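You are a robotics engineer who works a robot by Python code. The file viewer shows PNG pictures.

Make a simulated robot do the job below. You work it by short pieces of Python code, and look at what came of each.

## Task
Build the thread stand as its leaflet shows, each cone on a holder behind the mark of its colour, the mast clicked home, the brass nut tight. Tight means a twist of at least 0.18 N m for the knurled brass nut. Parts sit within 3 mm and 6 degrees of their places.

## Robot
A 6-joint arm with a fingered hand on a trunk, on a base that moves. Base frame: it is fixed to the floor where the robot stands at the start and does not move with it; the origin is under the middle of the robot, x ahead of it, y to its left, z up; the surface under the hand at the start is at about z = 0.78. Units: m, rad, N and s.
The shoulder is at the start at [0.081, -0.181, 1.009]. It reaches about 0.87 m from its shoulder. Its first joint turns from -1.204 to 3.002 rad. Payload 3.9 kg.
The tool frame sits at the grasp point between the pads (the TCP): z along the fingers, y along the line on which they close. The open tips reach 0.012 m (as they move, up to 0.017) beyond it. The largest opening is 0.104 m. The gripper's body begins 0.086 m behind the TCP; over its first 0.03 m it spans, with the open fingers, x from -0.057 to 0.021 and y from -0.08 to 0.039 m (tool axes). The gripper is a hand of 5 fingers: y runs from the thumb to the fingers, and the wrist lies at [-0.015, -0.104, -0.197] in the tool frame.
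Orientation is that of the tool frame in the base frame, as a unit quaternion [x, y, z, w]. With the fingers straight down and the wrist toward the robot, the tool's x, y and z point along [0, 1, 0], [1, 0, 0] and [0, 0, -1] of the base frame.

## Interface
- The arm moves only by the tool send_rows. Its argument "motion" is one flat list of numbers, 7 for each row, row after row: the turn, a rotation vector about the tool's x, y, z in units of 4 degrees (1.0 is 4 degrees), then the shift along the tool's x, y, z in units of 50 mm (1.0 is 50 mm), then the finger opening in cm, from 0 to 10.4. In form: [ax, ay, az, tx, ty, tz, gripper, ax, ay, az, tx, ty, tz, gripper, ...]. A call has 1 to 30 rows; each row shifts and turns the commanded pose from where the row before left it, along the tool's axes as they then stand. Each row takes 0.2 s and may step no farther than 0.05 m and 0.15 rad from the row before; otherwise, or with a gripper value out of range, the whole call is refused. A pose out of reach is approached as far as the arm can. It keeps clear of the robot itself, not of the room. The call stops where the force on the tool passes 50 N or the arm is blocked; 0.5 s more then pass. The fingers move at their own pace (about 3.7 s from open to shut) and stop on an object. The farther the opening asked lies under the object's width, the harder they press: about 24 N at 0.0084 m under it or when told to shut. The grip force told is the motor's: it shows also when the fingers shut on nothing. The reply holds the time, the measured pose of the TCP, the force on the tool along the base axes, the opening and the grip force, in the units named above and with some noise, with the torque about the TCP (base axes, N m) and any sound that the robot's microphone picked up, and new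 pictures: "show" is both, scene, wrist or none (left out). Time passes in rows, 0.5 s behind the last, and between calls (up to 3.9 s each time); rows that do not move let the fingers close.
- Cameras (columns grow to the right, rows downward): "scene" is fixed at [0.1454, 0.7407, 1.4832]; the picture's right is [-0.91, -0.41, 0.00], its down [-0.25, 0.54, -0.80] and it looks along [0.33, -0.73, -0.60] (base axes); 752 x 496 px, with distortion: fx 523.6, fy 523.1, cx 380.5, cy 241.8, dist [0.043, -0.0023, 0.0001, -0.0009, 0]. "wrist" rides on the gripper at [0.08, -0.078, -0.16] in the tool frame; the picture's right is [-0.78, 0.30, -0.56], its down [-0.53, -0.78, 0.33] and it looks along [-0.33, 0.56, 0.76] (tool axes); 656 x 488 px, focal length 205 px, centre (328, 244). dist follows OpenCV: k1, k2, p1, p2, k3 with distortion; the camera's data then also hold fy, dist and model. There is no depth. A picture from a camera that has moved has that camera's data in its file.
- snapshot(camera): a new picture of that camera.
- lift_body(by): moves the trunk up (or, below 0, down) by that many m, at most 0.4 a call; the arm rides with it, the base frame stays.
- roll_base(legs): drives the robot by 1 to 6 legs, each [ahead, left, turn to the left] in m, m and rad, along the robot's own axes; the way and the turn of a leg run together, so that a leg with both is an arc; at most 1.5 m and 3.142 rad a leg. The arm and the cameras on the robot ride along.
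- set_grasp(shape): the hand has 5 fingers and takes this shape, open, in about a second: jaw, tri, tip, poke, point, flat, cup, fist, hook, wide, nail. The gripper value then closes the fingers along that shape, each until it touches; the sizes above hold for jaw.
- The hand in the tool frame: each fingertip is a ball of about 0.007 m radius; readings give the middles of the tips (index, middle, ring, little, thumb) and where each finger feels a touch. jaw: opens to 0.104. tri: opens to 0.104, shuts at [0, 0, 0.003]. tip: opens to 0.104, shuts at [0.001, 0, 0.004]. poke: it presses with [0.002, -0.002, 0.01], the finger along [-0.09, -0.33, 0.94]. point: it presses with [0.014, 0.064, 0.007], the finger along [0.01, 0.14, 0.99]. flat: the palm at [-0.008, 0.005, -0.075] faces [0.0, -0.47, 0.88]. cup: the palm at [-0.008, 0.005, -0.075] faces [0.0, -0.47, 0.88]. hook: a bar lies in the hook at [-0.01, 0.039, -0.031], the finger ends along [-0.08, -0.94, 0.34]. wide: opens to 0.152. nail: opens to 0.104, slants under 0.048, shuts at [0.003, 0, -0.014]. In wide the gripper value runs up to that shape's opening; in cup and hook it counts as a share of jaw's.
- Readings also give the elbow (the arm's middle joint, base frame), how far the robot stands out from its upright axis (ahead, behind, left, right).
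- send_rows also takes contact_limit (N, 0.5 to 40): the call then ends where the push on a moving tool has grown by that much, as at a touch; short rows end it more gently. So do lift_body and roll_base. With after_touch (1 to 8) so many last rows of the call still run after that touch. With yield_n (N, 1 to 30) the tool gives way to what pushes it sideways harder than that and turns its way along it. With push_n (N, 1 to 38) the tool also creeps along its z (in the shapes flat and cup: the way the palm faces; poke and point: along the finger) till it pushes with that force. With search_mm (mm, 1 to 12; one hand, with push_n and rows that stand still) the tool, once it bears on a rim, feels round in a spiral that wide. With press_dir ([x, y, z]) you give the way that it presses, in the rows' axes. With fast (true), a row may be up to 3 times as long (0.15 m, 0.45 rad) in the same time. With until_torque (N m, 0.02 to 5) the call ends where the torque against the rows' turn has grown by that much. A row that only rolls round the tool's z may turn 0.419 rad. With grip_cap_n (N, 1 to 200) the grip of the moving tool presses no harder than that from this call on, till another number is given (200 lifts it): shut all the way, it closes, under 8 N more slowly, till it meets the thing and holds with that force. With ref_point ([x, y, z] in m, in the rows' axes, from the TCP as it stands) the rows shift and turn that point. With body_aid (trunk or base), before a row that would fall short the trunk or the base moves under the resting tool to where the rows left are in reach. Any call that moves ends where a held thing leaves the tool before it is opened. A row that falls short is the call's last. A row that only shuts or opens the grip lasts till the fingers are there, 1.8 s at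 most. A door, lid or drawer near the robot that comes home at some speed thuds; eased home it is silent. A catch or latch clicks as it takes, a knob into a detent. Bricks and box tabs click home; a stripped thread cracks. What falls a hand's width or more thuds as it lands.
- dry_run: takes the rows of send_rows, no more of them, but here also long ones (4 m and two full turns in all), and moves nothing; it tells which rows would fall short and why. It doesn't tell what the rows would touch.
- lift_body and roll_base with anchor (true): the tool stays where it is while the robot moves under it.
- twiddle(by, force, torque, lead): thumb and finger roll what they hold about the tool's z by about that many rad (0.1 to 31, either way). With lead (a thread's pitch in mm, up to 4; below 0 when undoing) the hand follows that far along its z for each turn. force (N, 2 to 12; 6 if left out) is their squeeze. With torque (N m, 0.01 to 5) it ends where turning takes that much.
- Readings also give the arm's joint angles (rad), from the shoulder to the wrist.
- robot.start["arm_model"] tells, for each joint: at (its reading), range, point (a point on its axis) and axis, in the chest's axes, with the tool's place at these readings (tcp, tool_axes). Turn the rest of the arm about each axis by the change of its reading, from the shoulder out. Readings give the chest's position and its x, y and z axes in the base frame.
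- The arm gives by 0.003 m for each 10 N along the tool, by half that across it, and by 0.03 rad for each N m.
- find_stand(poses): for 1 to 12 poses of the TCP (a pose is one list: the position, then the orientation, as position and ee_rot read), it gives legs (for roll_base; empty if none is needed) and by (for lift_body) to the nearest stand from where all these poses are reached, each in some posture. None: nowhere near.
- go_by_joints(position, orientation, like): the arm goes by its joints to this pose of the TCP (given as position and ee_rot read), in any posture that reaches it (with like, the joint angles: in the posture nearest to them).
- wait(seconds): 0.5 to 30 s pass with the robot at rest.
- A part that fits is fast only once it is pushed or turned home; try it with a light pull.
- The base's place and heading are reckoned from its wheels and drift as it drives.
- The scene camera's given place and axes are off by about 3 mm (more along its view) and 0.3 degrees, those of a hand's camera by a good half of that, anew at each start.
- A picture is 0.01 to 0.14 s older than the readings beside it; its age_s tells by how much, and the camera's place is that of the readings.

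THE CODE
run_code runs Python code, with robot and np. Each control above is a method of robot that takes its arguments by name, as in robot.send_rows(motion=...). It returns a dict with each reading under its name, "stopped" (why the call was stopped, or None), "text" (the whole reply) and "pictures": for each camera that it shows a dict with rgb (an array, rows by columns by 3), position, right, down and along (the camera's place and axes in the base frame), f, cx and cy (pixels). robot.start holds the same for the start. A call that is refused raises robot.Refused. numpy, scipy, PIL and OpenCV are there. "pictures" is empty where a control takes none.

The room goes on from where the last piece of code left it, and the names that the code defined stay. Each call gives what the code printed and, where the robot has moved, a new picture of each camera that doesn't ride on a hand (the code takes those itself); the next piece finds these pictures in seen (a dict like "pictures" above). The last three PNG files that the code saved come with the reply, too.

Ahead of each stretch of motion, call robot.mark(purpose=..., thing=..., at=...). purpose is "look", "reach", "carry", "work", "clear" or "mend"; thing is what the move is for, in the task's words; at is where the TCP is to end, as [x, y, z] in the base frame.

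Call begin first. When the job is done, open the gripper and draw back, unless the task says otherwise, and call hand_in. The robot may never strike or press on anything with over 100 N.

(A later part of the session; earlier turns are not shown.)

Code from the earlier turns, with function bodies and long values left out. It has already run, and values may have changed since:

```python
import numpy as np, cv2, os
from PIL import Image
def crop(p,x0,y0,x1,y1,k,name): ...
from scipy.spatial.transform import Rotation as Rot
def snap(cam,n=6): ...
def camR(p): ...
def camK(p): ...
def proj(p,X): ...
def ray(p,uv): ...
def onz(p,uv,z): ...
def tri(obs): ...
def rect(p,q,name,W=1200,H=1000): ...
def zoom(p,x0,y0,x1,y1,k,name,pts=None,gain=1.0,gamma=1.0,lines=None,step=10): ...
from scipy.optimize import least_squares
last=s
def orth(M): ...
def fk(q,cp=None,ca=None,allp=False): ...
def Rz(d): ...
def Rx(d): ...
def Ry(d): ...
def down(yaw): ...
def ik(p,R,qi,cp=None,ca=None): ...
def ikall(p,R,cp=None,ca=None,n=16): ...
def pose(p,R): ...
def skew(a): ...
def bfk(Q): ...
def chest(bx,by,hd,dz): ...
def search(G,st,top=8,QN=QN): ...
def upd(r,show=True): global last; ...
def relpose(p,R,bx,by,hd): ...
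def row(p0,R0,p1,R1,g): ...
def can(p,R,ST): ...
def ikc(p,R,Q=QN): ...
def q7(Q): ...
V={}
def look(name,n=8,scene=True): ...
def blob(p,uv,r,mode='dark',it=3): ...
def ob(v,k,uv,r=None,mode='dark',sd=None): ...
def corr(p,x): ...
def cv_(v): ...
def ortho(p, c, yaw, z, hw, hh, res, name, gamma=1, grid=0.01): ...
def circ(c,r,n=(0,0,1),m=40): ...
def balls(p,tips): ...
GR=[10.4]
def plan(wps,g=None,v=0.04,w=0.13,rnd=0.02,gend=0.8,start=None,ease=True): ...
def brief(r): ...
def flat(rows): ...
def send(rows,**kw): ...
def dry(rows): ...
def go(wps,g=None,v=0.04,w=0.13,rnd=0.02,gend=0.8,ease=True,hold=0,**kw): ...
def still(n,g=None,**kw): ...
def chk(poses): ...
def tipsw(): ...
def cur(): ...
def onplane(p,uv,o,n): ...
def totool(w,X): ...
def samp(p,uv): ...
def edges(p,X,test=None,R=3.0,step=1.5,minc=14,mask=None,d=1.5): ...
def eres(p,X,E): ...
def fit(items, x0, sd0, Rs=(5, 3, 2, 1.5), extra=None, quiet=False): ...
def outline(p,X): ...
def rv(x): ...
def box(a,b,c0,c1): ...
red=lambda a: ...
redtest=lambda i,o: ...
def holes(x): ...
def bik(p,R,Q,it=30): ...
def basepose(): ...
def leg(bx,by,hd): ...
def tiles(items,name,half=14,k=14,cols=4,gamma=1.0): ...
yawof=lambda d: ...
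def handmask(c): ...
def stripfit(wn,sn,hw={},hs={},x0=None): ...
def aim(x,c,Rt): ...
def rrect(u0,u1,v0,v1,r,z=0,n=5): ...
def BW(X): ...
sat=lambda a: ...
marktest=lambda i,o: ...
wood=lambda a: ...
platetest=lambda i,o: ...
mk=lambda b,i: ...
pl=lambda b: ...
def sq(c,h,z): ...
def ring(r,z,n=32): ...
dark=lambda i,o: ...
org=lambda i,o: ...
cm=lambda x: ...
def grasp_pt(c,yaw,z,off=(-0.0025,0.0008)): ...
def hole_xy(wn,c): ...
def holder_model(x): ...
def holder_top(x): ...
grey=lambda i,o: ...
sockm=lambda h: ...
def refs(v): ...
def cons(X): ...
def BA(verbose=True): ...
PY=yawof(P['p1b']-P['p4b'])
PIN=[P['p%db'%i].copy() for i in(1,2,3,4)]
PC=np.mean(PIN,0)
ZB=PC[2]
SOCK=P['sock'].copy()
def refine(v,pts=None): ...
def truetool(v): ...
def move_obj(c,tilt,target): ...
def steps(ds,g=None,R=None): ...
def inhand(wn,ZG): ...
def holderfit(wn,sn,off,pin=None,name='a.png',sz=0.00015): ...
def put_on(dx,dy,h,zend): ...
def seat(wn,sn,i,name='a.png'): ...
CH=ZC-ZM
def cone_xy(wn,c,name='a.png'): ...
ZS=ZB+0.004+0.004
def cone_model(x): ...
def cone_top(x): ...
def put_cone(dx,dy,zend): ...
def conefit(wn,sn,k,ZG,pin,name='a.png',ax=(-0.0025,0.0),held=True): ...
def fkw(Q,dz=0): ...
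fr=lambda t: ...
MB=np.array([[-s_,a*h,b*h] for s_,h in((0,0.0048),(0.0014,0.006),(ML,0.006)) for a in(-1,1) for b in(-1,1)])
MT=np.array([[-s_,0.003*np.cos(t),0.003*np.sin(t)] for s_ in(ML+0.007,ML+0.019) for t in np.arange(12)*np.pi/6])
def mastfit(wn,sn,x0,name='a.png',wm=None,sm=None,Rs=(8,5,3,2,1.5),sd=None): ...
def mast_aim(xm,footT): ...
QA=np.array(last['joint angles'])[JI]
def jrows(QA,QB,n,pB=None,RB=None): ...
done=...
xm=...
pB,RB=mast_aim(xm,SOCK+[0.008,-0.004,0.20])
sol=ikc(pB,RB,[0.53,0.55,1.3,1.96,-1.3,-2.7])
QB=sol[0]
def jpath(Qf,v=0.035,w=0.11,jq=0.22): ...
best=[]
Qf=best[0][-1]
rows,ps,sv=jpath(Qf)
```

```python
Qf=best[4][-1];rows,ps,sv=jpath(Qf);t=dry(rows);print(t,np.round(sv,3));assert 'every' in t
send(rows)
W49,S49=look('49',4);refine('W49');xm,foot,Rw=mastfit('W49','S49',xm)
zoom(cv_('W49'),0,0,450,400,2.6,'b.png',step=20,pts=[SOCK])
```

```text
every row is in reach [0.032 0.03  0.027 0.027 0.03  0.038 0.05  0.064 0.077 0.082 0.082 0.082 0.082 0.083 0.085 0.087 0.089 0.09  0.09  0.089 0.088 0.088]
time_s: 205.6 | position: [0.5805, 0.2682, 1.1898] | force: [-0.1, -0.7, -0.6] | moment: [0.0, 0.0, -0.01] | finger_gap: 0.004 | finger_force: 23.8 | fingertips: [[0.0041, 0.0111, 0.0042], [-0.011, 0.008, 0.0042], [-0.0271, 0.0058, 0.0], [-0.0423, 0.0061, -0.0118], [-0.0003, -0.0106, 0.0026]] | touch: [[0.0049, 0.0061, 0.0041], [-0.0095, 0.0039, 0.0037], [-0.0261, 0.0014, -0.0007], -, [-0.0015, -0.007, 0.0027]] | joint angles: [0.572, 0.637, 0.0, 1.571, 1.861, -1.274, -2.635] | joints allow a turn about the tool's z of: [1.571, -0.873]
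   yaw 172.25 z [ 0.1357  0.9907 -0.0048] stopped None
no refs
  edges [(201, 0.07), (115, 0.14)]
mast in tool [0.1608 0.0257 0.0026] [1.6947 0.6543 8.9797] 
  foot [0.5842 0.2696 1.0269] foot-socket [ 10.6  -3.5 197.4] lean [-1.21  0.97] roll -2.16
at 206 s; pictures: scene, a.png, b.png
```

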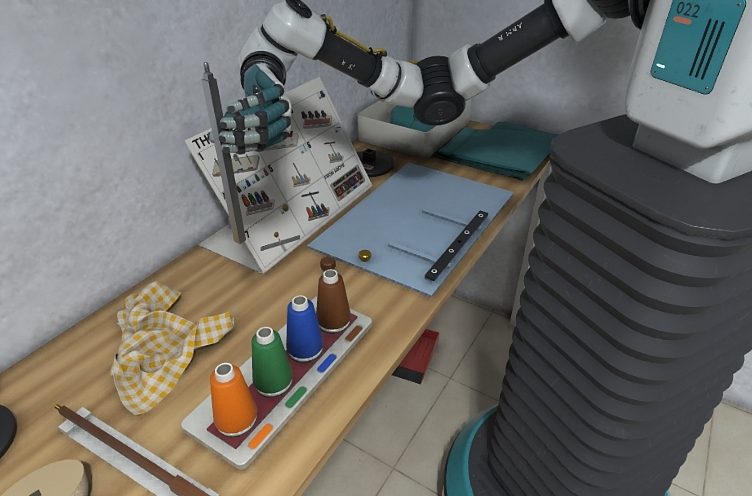

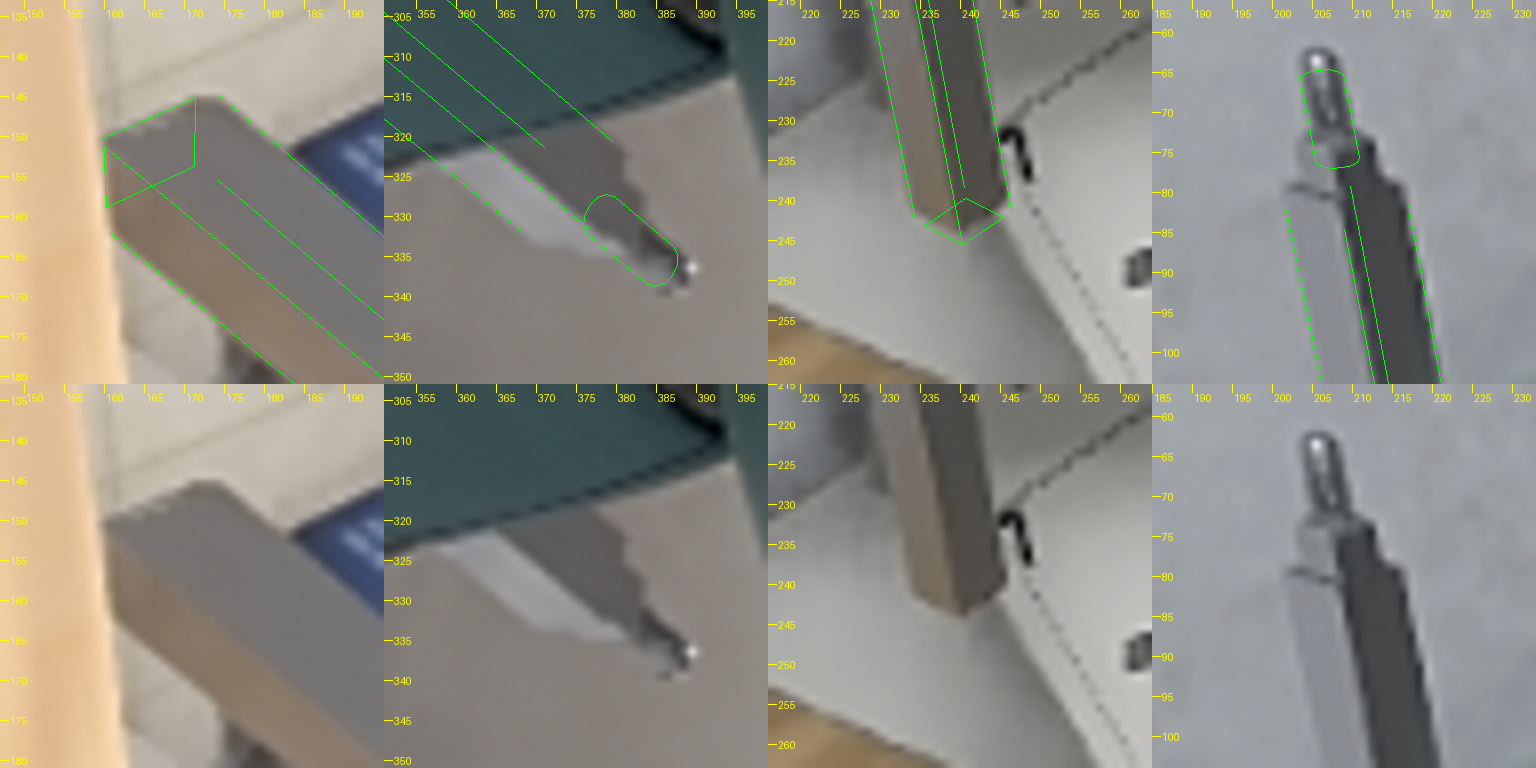

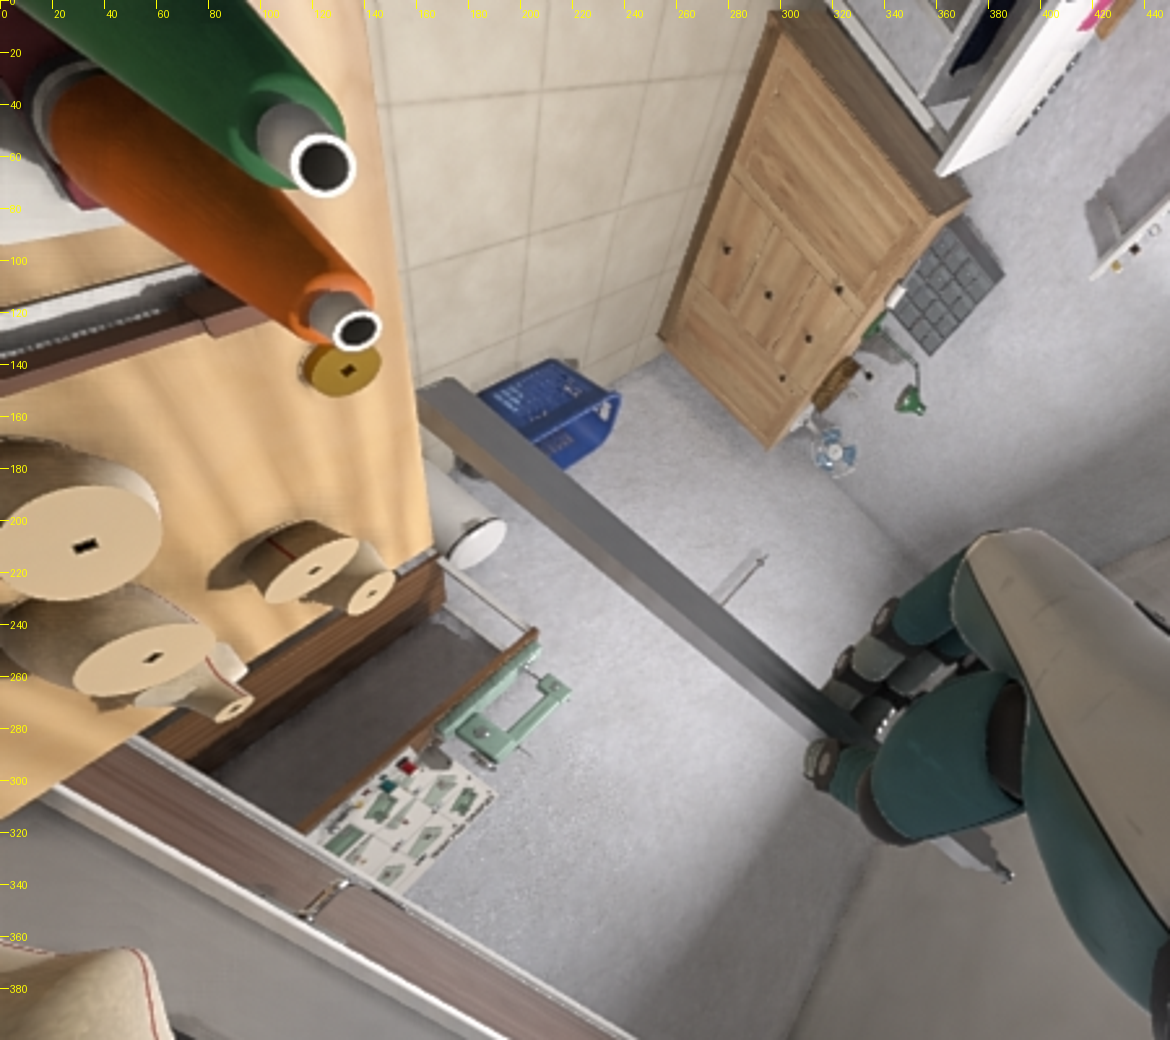

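```python
print(last['elbow'])
assert last['elbow'][2]-0.175>0.9
r=upd(robot.lift_body(by=-0.175),False);brief(r);print(r['elbow'],r['chest axes'],r['chest position'])
W50,S50=look('50',6)
w=cv_('W50');zoom(w,20,0,320,260,4.5,'b.png',step=20,pts=[SOCK]+[[*q[:2],ZS+CH] for q in PIN],gamma=0.8)
```

```text
[0.4411, -0.1595, 1.1316]
time_s: 208.4 | position: [0.5802, 0.2667, 1.0162] | force: [-0.9, -0.1, -1.3] | moment: [0.02, 0.01, -0.05] | finger_gap: 0.004 | finger_force: 24.2 | fingertips: [[0.0041, 0.0111, 0.0042], [-0.011, 0.008, 0.0042], [-0.0271, 0.0058, 0.0], [-0.0423, 0.0061, -0.0118], [-0.0003, -0.0106, 0.0026]] | touch: [[0.0049, 0.006, 0.0034], [-0.0101, 0.0036, 0.0038], [-0.0255, 0.0008, 0.0004], -, [-0.0013, -0.0071, 0.0032]] | joint angles: [0.583, 0.724, 0.0, 1.693, 1.934, -1.201, -2.602]
   yaw 172.24 z [ 0.1355  0.9908 -0.0027] stopped None
[0.4545, -0.1708, 0.9519] [[0.5875, 0.8033, -0.0971], [-0.807, 0.5906, 0.0033], [0.06, 0.0765, 0.9953]] [0.0314, -0.0845, 1.1618]
at 208 s; pictures: scene, b.png
```

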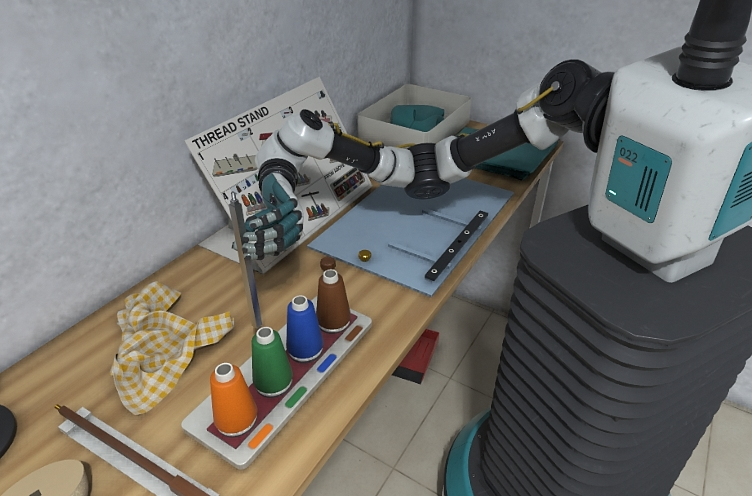

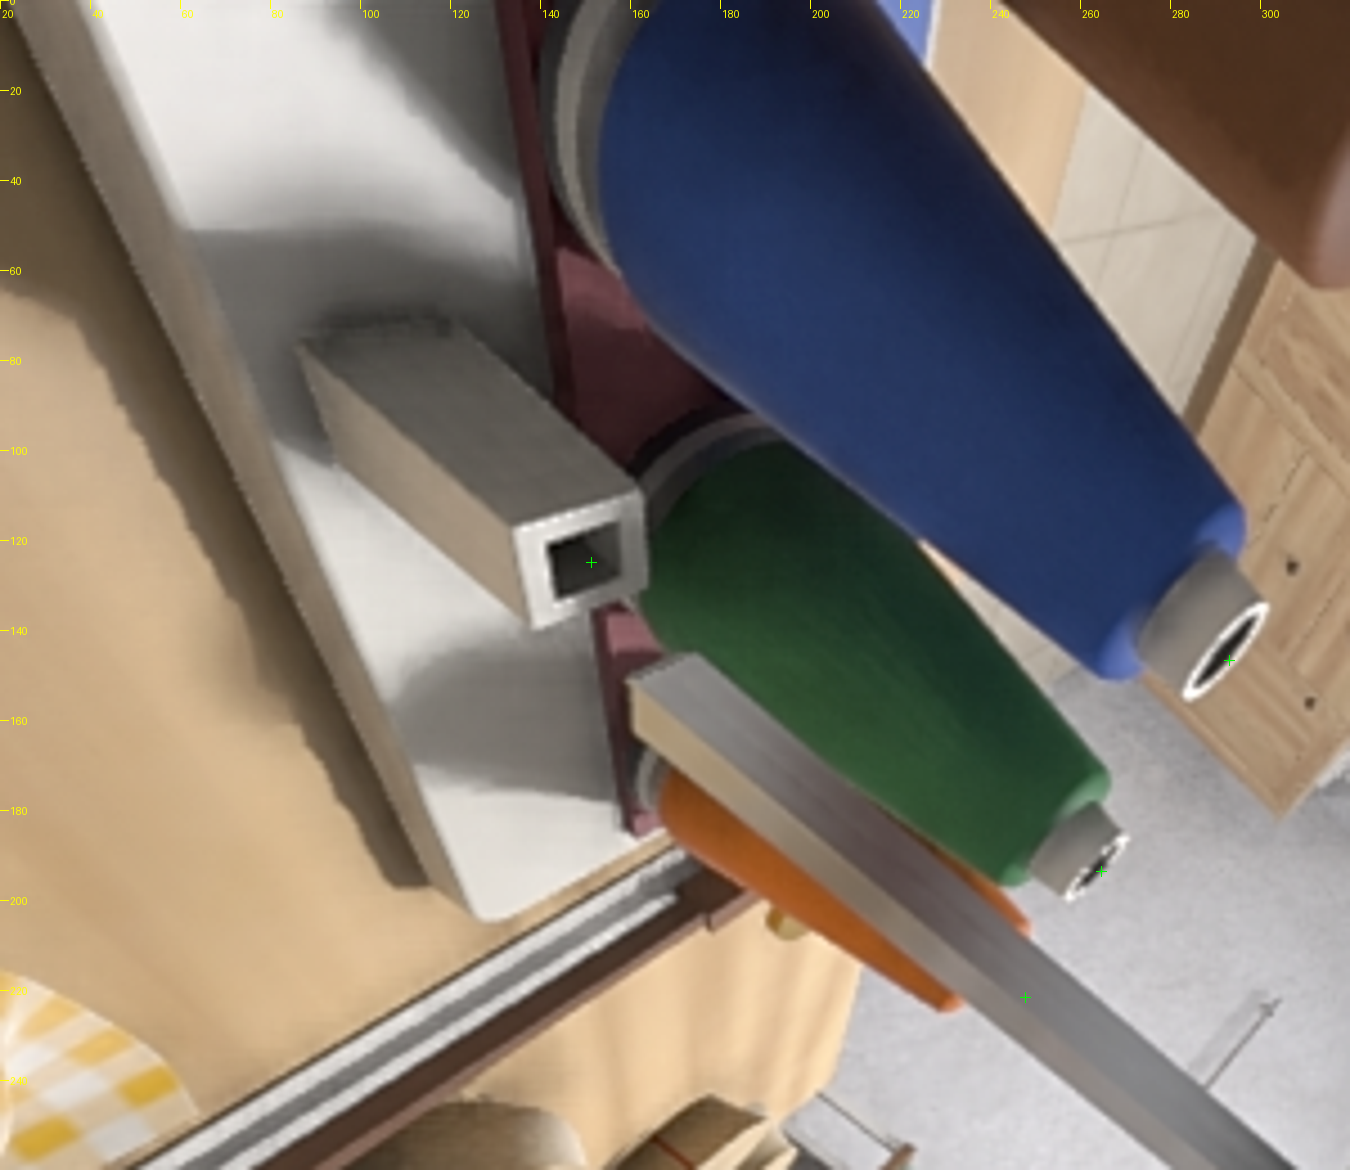

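```python
import inspect
refine('W50')
x50,foot50,Rw50=mastfit('W50','S50',xm,sm=lambda c:c[1]<322)
Image.fromarray(V['W50']['rgb'].astype(np.uint8)).resize((1312,976),Image.BICUBIC).save('b.png')
Image.fromarray(V['S50']['rgb'].astype(np.uint8)).resize((1504,992),Image.BICUBIC).save('c.png')
print(truetool('W50')[0],cur()[0])
```

```text
W50 refs 1 left 0.03 fix [ 0.0003  0.      0.0003 -0.0002  0.0008  0.0003]
  edges [(205, 0.12), (56, 0.63)]
mast in tool [ 0.1512  0.0141 -0.0151] [-9.2815  4.7931  6.7563] 
  foot [0.5911 0.2496 0.8654] foot-socket [ 17.5 -23.5  35.9] lean [-3.24  5.92] roll 8.28
[0.5798 0.2667 1.0166] [0.5802 0.2667 1.0162]
at 208 s; pictures: a.png, b.png, c.png
```

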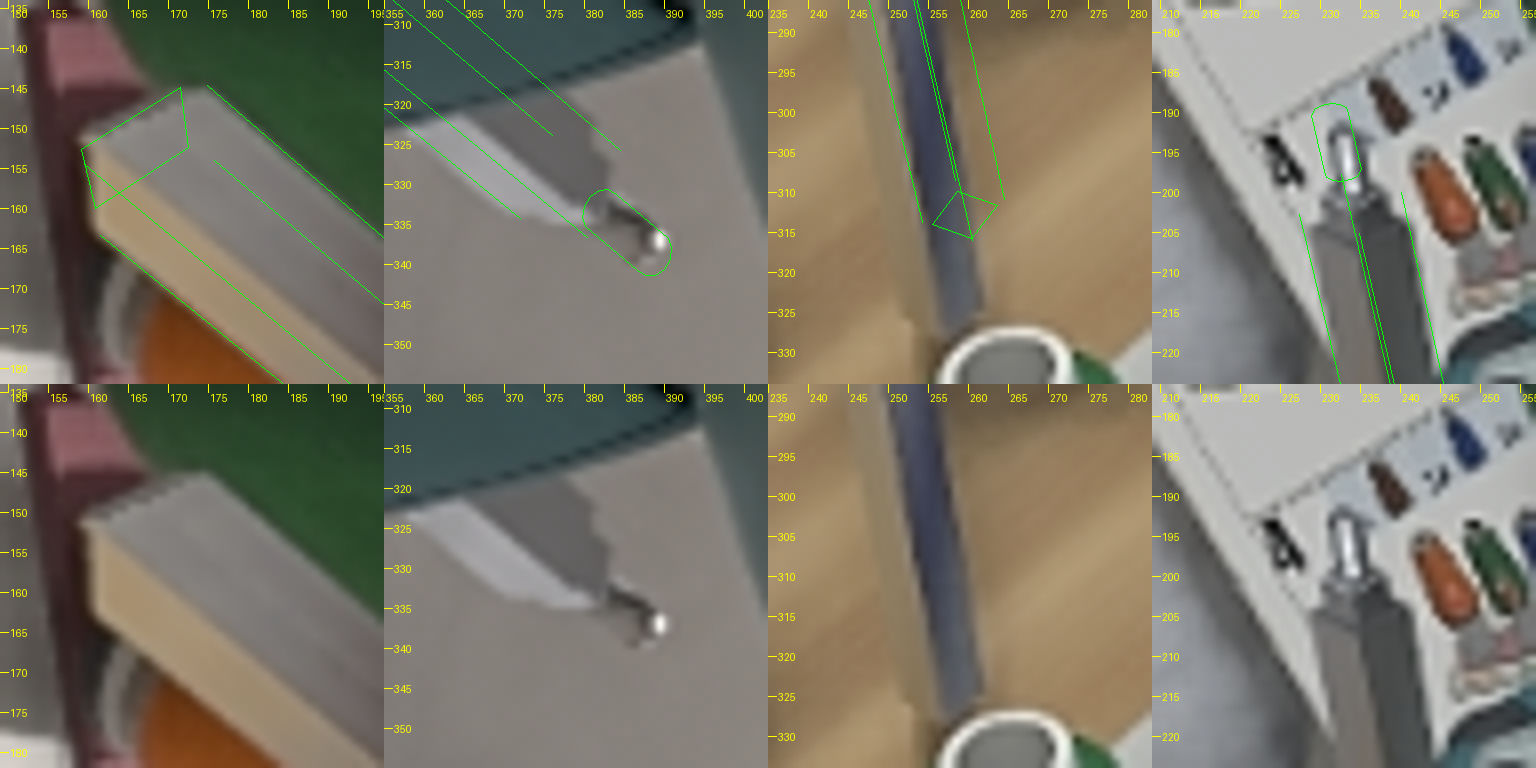

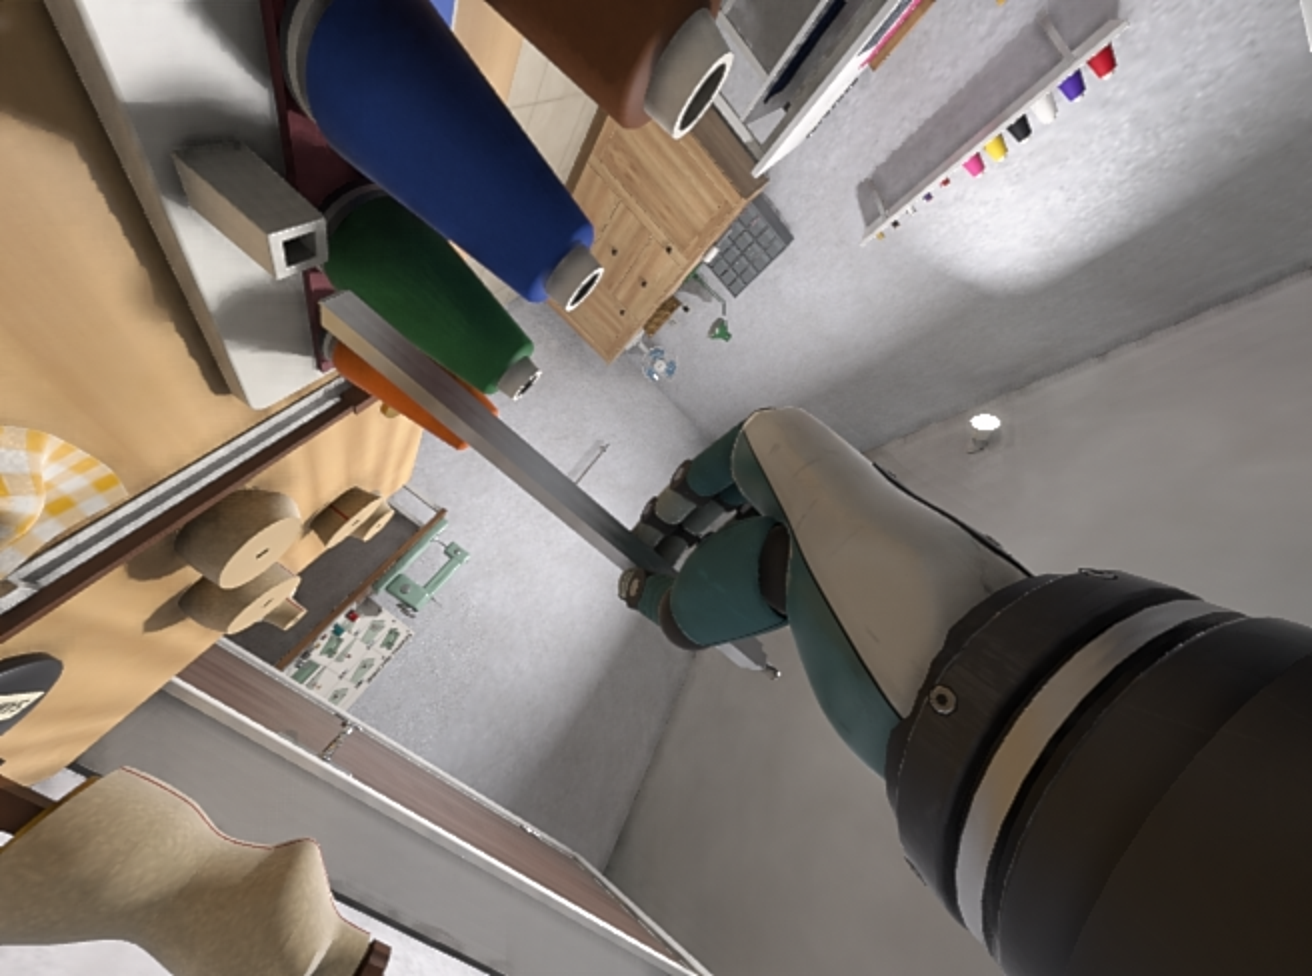

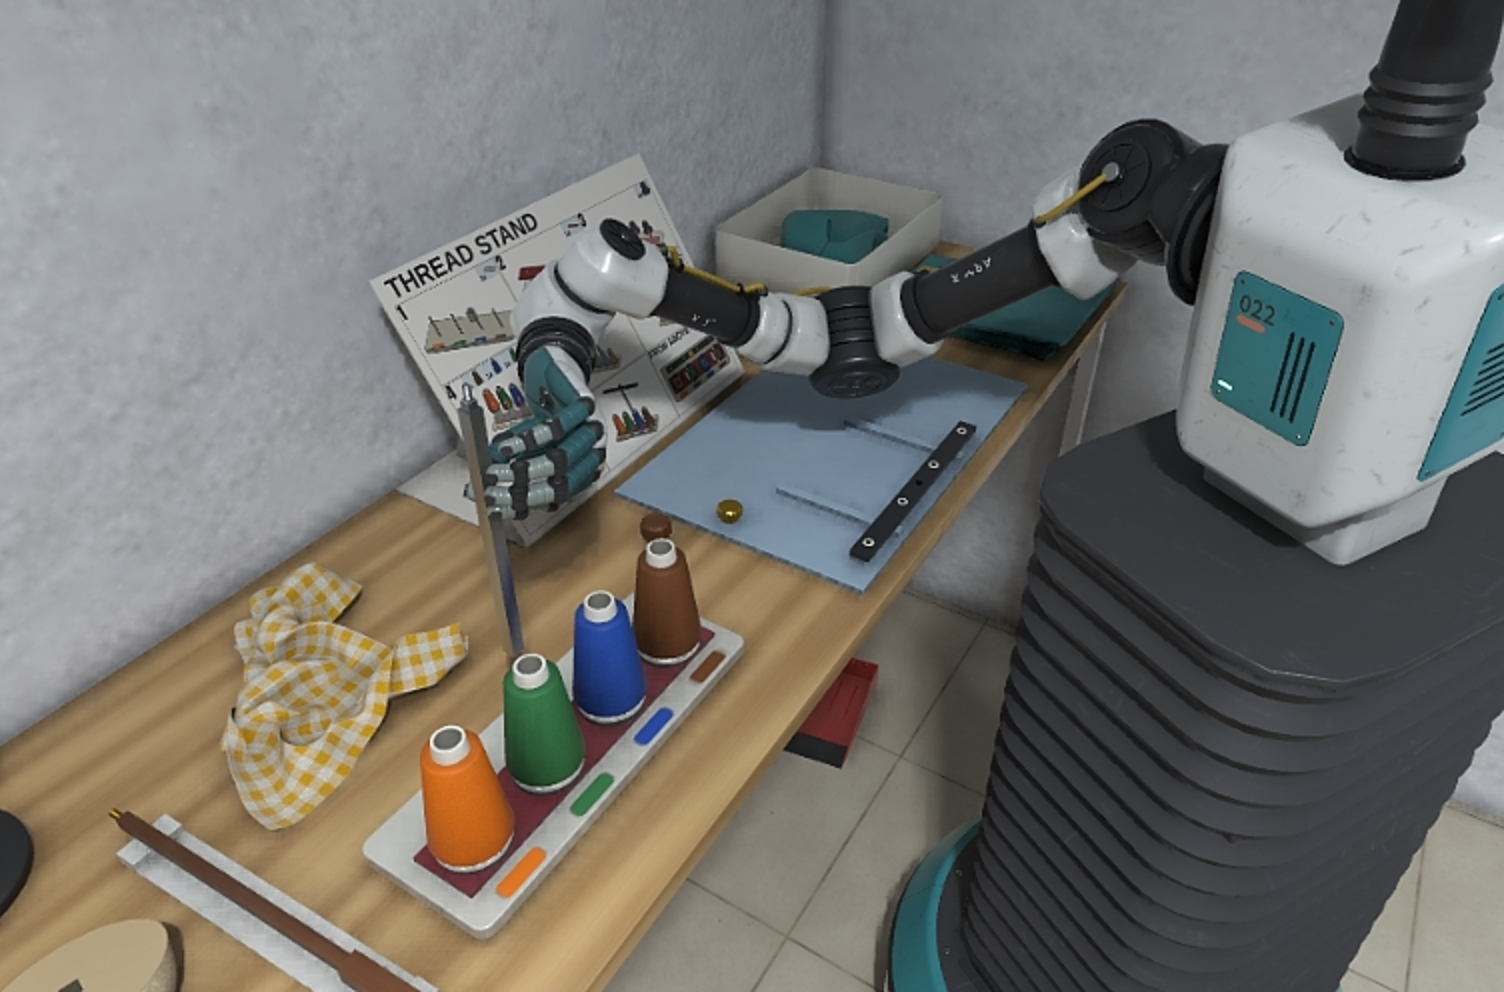

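```python
print(MB,MT.shape)
def mastshow(wn,sn,x,name='a.png'):
    w=cv_(wn);sc=cv_(sn);tc,R=truetool(wn)
    T=lambda x,X:tc+(x[:3]+X@rv(x[3:6]).T)@R.T
    X=T(x,MB);L=[X[[4+i,8+i]] for i in range(4)]+[X[[0,1,3,2,0]]]+[sq((SOCK-PC)@Rz(PY),0.0062,SOCK[2]-ZB)]
    it=[(p,proj(p,T(x,np.array([s_,0,0])))[0],(L+[outline(p,T(x,MT))]) if ov else []) for ov in(1,0) for p,s_ in((w,0.008),(w,-0.24),(sc,-0.05),(sc,-0.23))]
    tiles(it,name,half=24,k=8,gamma=0.85)
mastshow('W50','S50',xm)
zoom(cv_('S50'),215,180,285,340,8,'b.png')
```

```text
[[ 0.     -0.0048 -0.0048]
 [ 0.     -0.0048  0.0048]
 [ 0.      0.0048 -0.0048]
 [ 0.      0.0048  0.0048]
 [-0.0014 -0.006  -0.006 ]
 [-0.0014 -0.006   0.006 ]
 [-0.0014  0.006  -0.006 ]
 [-0.0014  0.006   0.006 ]
 [-0.238  -0.006  -0.006 ]
 [-0.238  -0.006   0.006 ]
 [-0.238   0.006  -0.006 ]
 [-0.238   0.006   0.006 ]] (24, 3)
at 208 s; pictures: a.png, b.png
```

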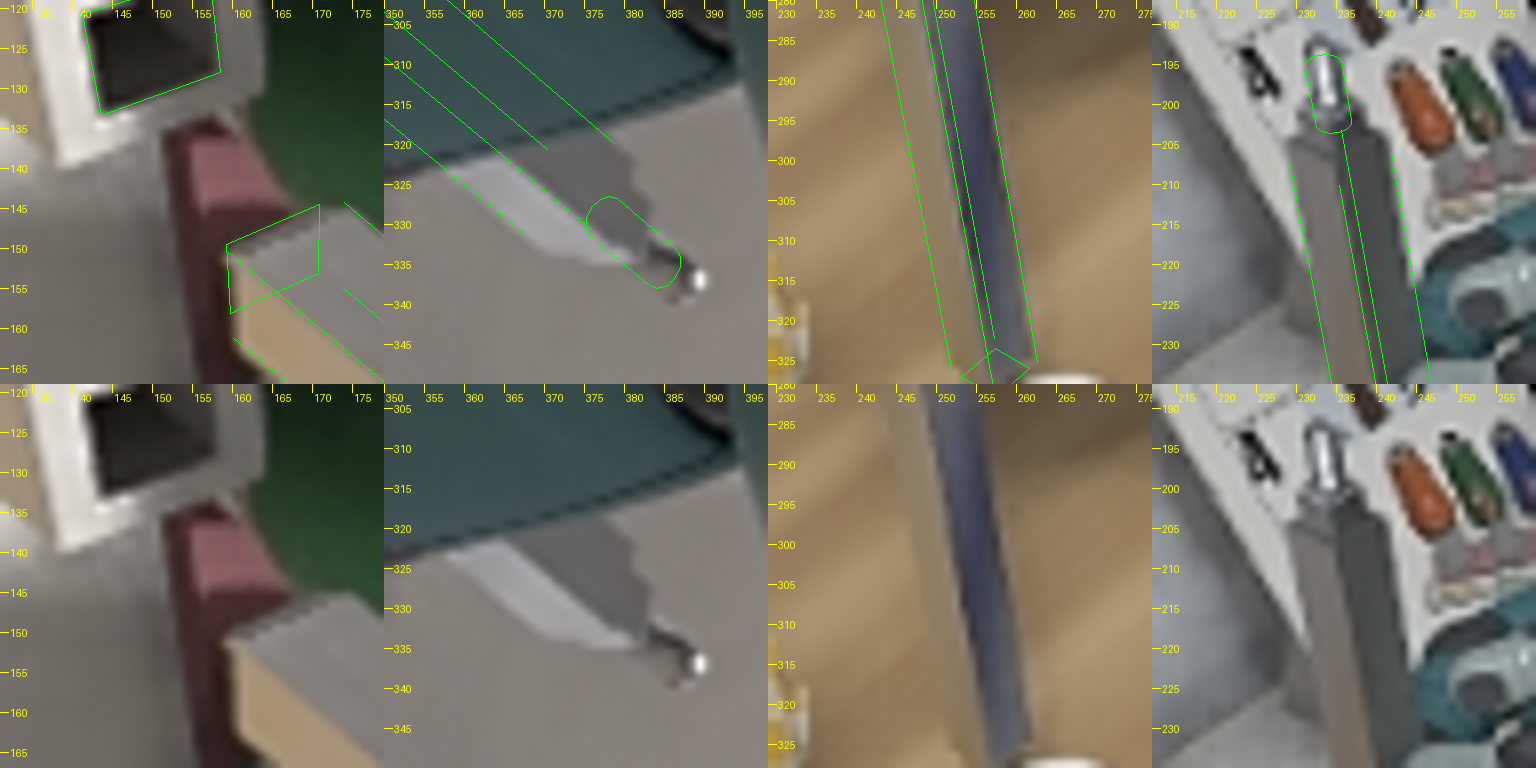

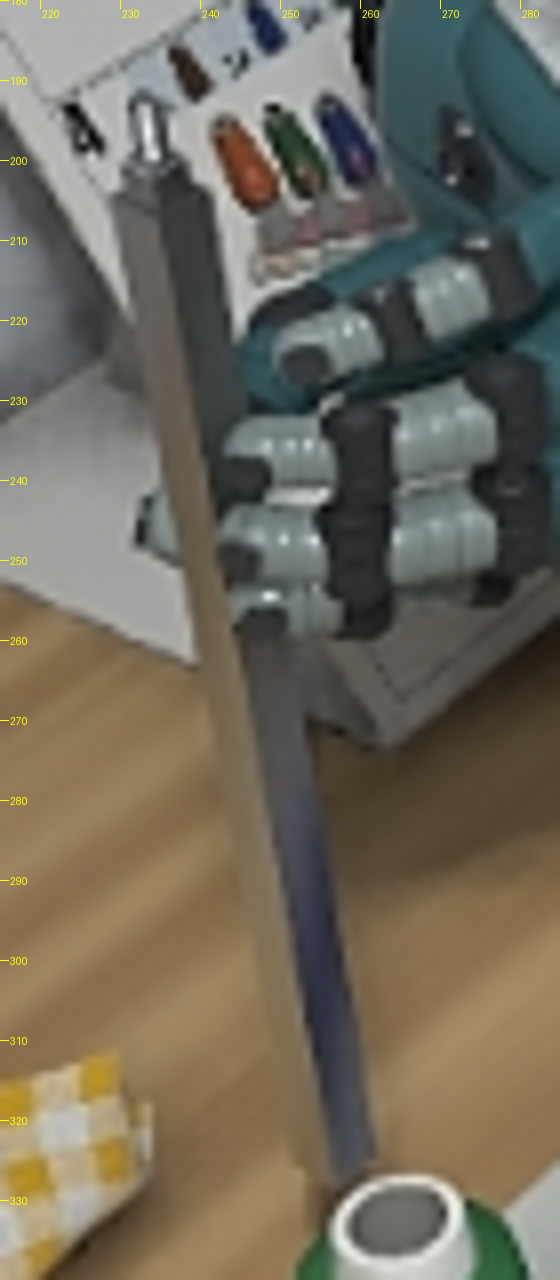

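```python
MB0=MB.copy();MT0=MT.copy()
MB[8:,0]=-0.2415;MT[:,0]=MT0[:,0]-0.0035
x50,foot50,Rw50=mastfit('W50','S50',xm,sm=lambda c:c[1]<220 or (c[1]>275 and c[0]>247+(c[1]-275)*0.19 and c[1]<324),Rs=(2.5,2,1.5,1.5),sd=[.002,.003,.003,.03,.03,.03])
mastshow('W50','S50',x50)
```

```text
edges [(199, 0.16), (46, 0.12)]
mast in tool [0.1597 0.0249 0.002 ] [4.0867 1.1291 8.7308] 
  foot [0.5843 0.2677 0.8551] foot-socket [10.8 -5.4 25.5] lean [-1.48  1.15] roll -4.56
at 208 s; pictures: a.png
```

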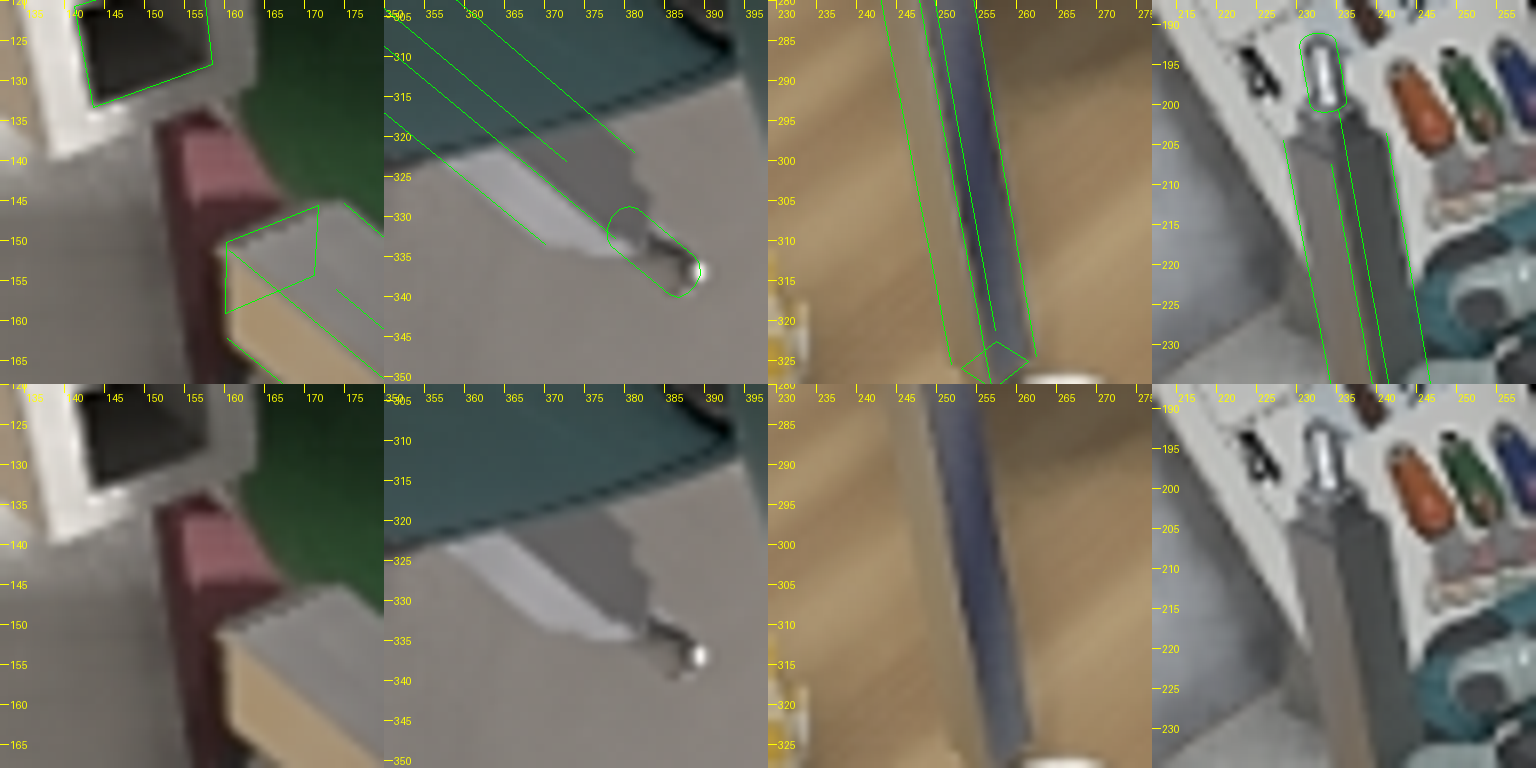

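```python
from scipy.ndimage import map_coordinates, gaussian_filter1d
def lineedges(p,A,B,R=1.5,step=2,minc=6,mask=None):
    a,b=proj(p,np.array([A,B]));n_=int(np.linalg.norm(b-a)/step);X=A+np.linspace(0,1,n_)[:,None]*(B-A);uv=proj(p,X)
    d=(b-a)/np.linalg.norm(b-a);n=np.array([-d[1],d[0]]);t=np.arange(-R-1,R+1.01,0.1);out=[]
    im=p['rgb'].astype(float)
    for c in uv:
        if mask is not None and not mask(c): continue
        pr=np.mean([[map_coordinates(im[...,k],[(c[1]+t*n[1]+s*d[1])-0.5,(c[0]+t*n[0]+s*d[0])-0.5],order=1) for k in range(3)] for s in(-1,0,1)],0)
        g=np.linalg.norm(gaussian_filter1d(pr,5,axis=1,order=1),axis=0)*10;g[:10]=0;g[-10:]=0;i=g.argmax()
        if g[i]>minc and 10<i<len(t)-11: out.append(c+t[i]*n)
    return np.array(out).reshape(-1,2)
def lres(p,A,B,E):
    uv=proj(p,A+np.linspace(0,1,40)[:,None]*(B-A));i=np.clip(np.linalg.norm(E[:,None]-uv[None],axis=2).argmin(1),0,38)
    d=uv[i+1]-uv[i];d/=np.linalg.norm(d,axis=1)[:,None];e=E-uv[i];return e[:,1]*d[:,0]-e[:,0]*d[:,1]
def mastfit2(wn,sn,x0,sd=(.003,.003,.003,.08,.03,.03),wm=None,sm=None,foot=True,Rs=(2.5,1.5,1.2),s0=0.003):
    w=cv_(wn);sc=cv_(sn);tc,R=truetool(wn);x=np.array(x0);sd=np.array(sd)
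    T=lambda x,X:tc+(x[:3]+np.array(X)@rv(x[3:6]).T)@R.T
    a,b=proj(sc,[tc+R@[0.02,0,0],tc+R@[-0.055,0,0]])
    mw=lambda c:(c[0]<305 or (c[1]>325 and c[0]>355)) and (wm is None or wm(c));ms=lambda c:(c[1]>a[1] or c[1]<b[1]) and (sm is None or sm(c))
    for Rr in Rs:
        Ls=[]
        for p,mk_ in((w,mw),(sc,ms)):
            cl=(R@rv(x[3:6])).T@(p['position']-T(x,[0,0,0]))
            for sy in(-1,1):
                for sz in(-1,1):
                    if sy*cl[1]>0.006 or sz*cl[2]>0.006:
                        A,B=[-s0,sy*.006,sz*.006],[-0.238,sy*.006,sz*.006];Ls.append((p,A,B,lineedges(p,T(x,A),T(x,B),Rr,mask=mk_)))
            if p is w and foot:
                sy,sz=np.sign(cl[1:])
                for A,B in(([0,sy*.0048,-.004],[0,sy*.0048,.004]),([0,-.004,sz*.0048],[0,.004,sz*.0048])): Ls.append((p,A,B,lineedges(p,T(x,A),T(x,B),Rr,step=0.7)))
        Ls=[l for l in Ls if len(l[3])]
        f=lambda y:np.concatenate([lres(p,T(y,A),T(y,B),E)/0.3 for p,A,B,E in Ls]+[(y-x0)/sd*3])
        x=least_squares(f,x,loss='soft_l1',x_scale=sd).x
    print([(len(E),round(float(np.median(lres(p,T(x,A),T(x,B),E))),2)) for p,A,B,E in Ls])
    ax=-R@rv(x[3:6])[:,0];ft=T(x,np.zeros(3));Rw=R@rv(x[3:6])
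    print('mast in tool',x[:3],np.degrees(x[3:6]),'\n  foot',ft,'foot-socket',np.round((ft-SOCK)*1e3,1),'lean',np.round(np.degrees(ax[:2]),2),'roll',round((np.degrees(np.arctan2(Rw[1,2],Rw[0,2]))-PY+45)%90-45,2))
    return x,ft,Rw
x50,foot50,Rw50=mastfit2('W50','S50',x50,sm=lambda c:c[1]<324)
mastshow('W50','S50',x50)
```

```text
[(87, 0.0), (90, -0.01), (70, -0.0), (10, 0.07), (14, 0.61), (27, -0.01), (41, -0.1), (40, 0.05)]
mast in tool [0.1599 0.025  0.0022] [2.5815 0.896  8.8082] 
  foot [0.5843 0.268  0.8549] foot-socket [10.7 -5.1 25.3] lean [-1.44  1.02] roll -3.04
at 208 s; pictures: a.png
```

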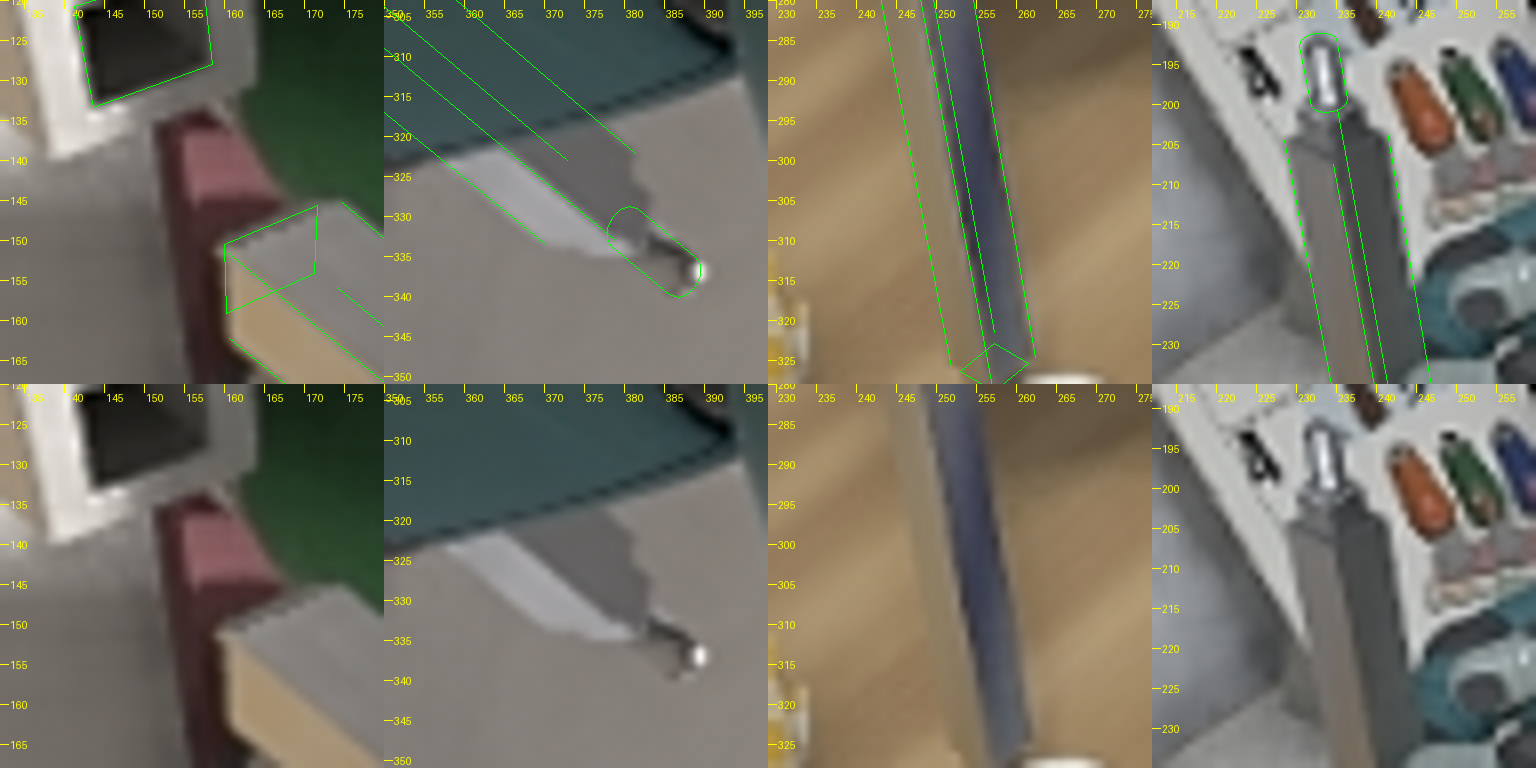

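```python
xm=x50
def aim_true(view,p,R):
    tc,Rt=truetool(view);v=V[view];return p+(v['tcp']-tc),v['R']@Rt.T@R
p,R=aim_true('W50',*mast_aim(xm,SOCK+[0,0,0.006]))
print(p,np.degrees(Rot.from_matrix(cur()[1].T@R).as_rotvec()) if 'Rot' in globals() else '')
rows,poses=plan([(p,R),(p-[0,0,0.045],R)],None,0.01,0.03,0.0);print(dry(rows));print(chk(poses))
```

```text
[0.5738 0.2688 0.9969] [-2.8384 -1.3136  1.5758]
every row is in reach
([0.09, 0.089, 0.089, 0.088, 0.088, 0.088, 0.087, 0.087, 0.087], array([ 0.54,  0.65,  1.53,  1.98, -1.28, -2.81]))
at 208 s; pictures: scene
```

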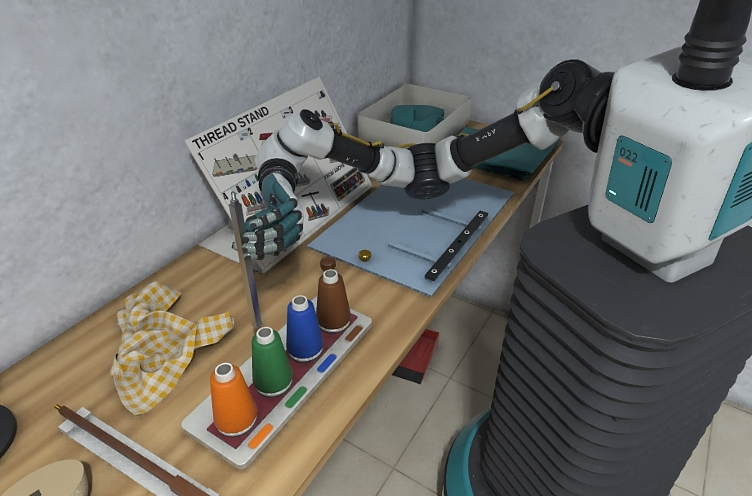

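```python
robot.mark(purpose="carry",thing="mast",at=[float(v) for v in p-[0,0,0.036]])
r=go([(p,R)],v=0.008,w=0.02,hold=0)
W,S=look('51',8);refine('W51')
x51,foot51,Rw51=mastfit2('W51','S51',xm,sm=lambda c:c[1]<324)
mastshow('W51','S51',x51)
```

```text
time_s: 210.0 | position: [0.5737, 0.2685, 0.9954] | force: [1.0, 0.4, -0.5] | moment: [0.0, 0.01, 0.02] | finger_gap: 0.004 | finger_force: 24.2 | fingertips: [[0.0041, 0.0111, 0.0042], [-0.011, 0.008, 0.0042], [-0.0271, 0.0058, 0.0], [-0.0423, 0.0061, -0.0118], [-0.0003, -0.0106, 0.0026]] | touch: [[0.005, 0.0058, 0.0041], [-0.0101, 0.0032, 0.004], [-0.0256, 0.0007, 0.0005], -, [-0.0017, -0.007, 0.003]] | joint angles: [0.586, 0.686, 0.0, 1.613, 1.977, -1.265, -2.691] | joints allow a turn about the tool's z of: [1.396, -0.873]
   yaw 175.06 z [0.0844 0.9964 0.0098] stopped None
W51 refs 1 left 0.05 fix [ 0.0002  0.0005  0.0004 -0.0009  0.0006 -0.0004]
[(87, 0.0), (89, 0.1), (74, -0.3), (8, 0.25), (13, 0.1), (24, -0.11), (34, -0.1), (31, -0.01)]
mast in tool [0.1612 0.0245 0.0027] [2.6812 1.0536 8.7259] 
  foot [0.5758 0.2731 0.8331] foot-socket [2.2 0.1 3.6] lean [-0.43  0.26] roll -0.24
at 210 s; pictures: scene, a.png
```

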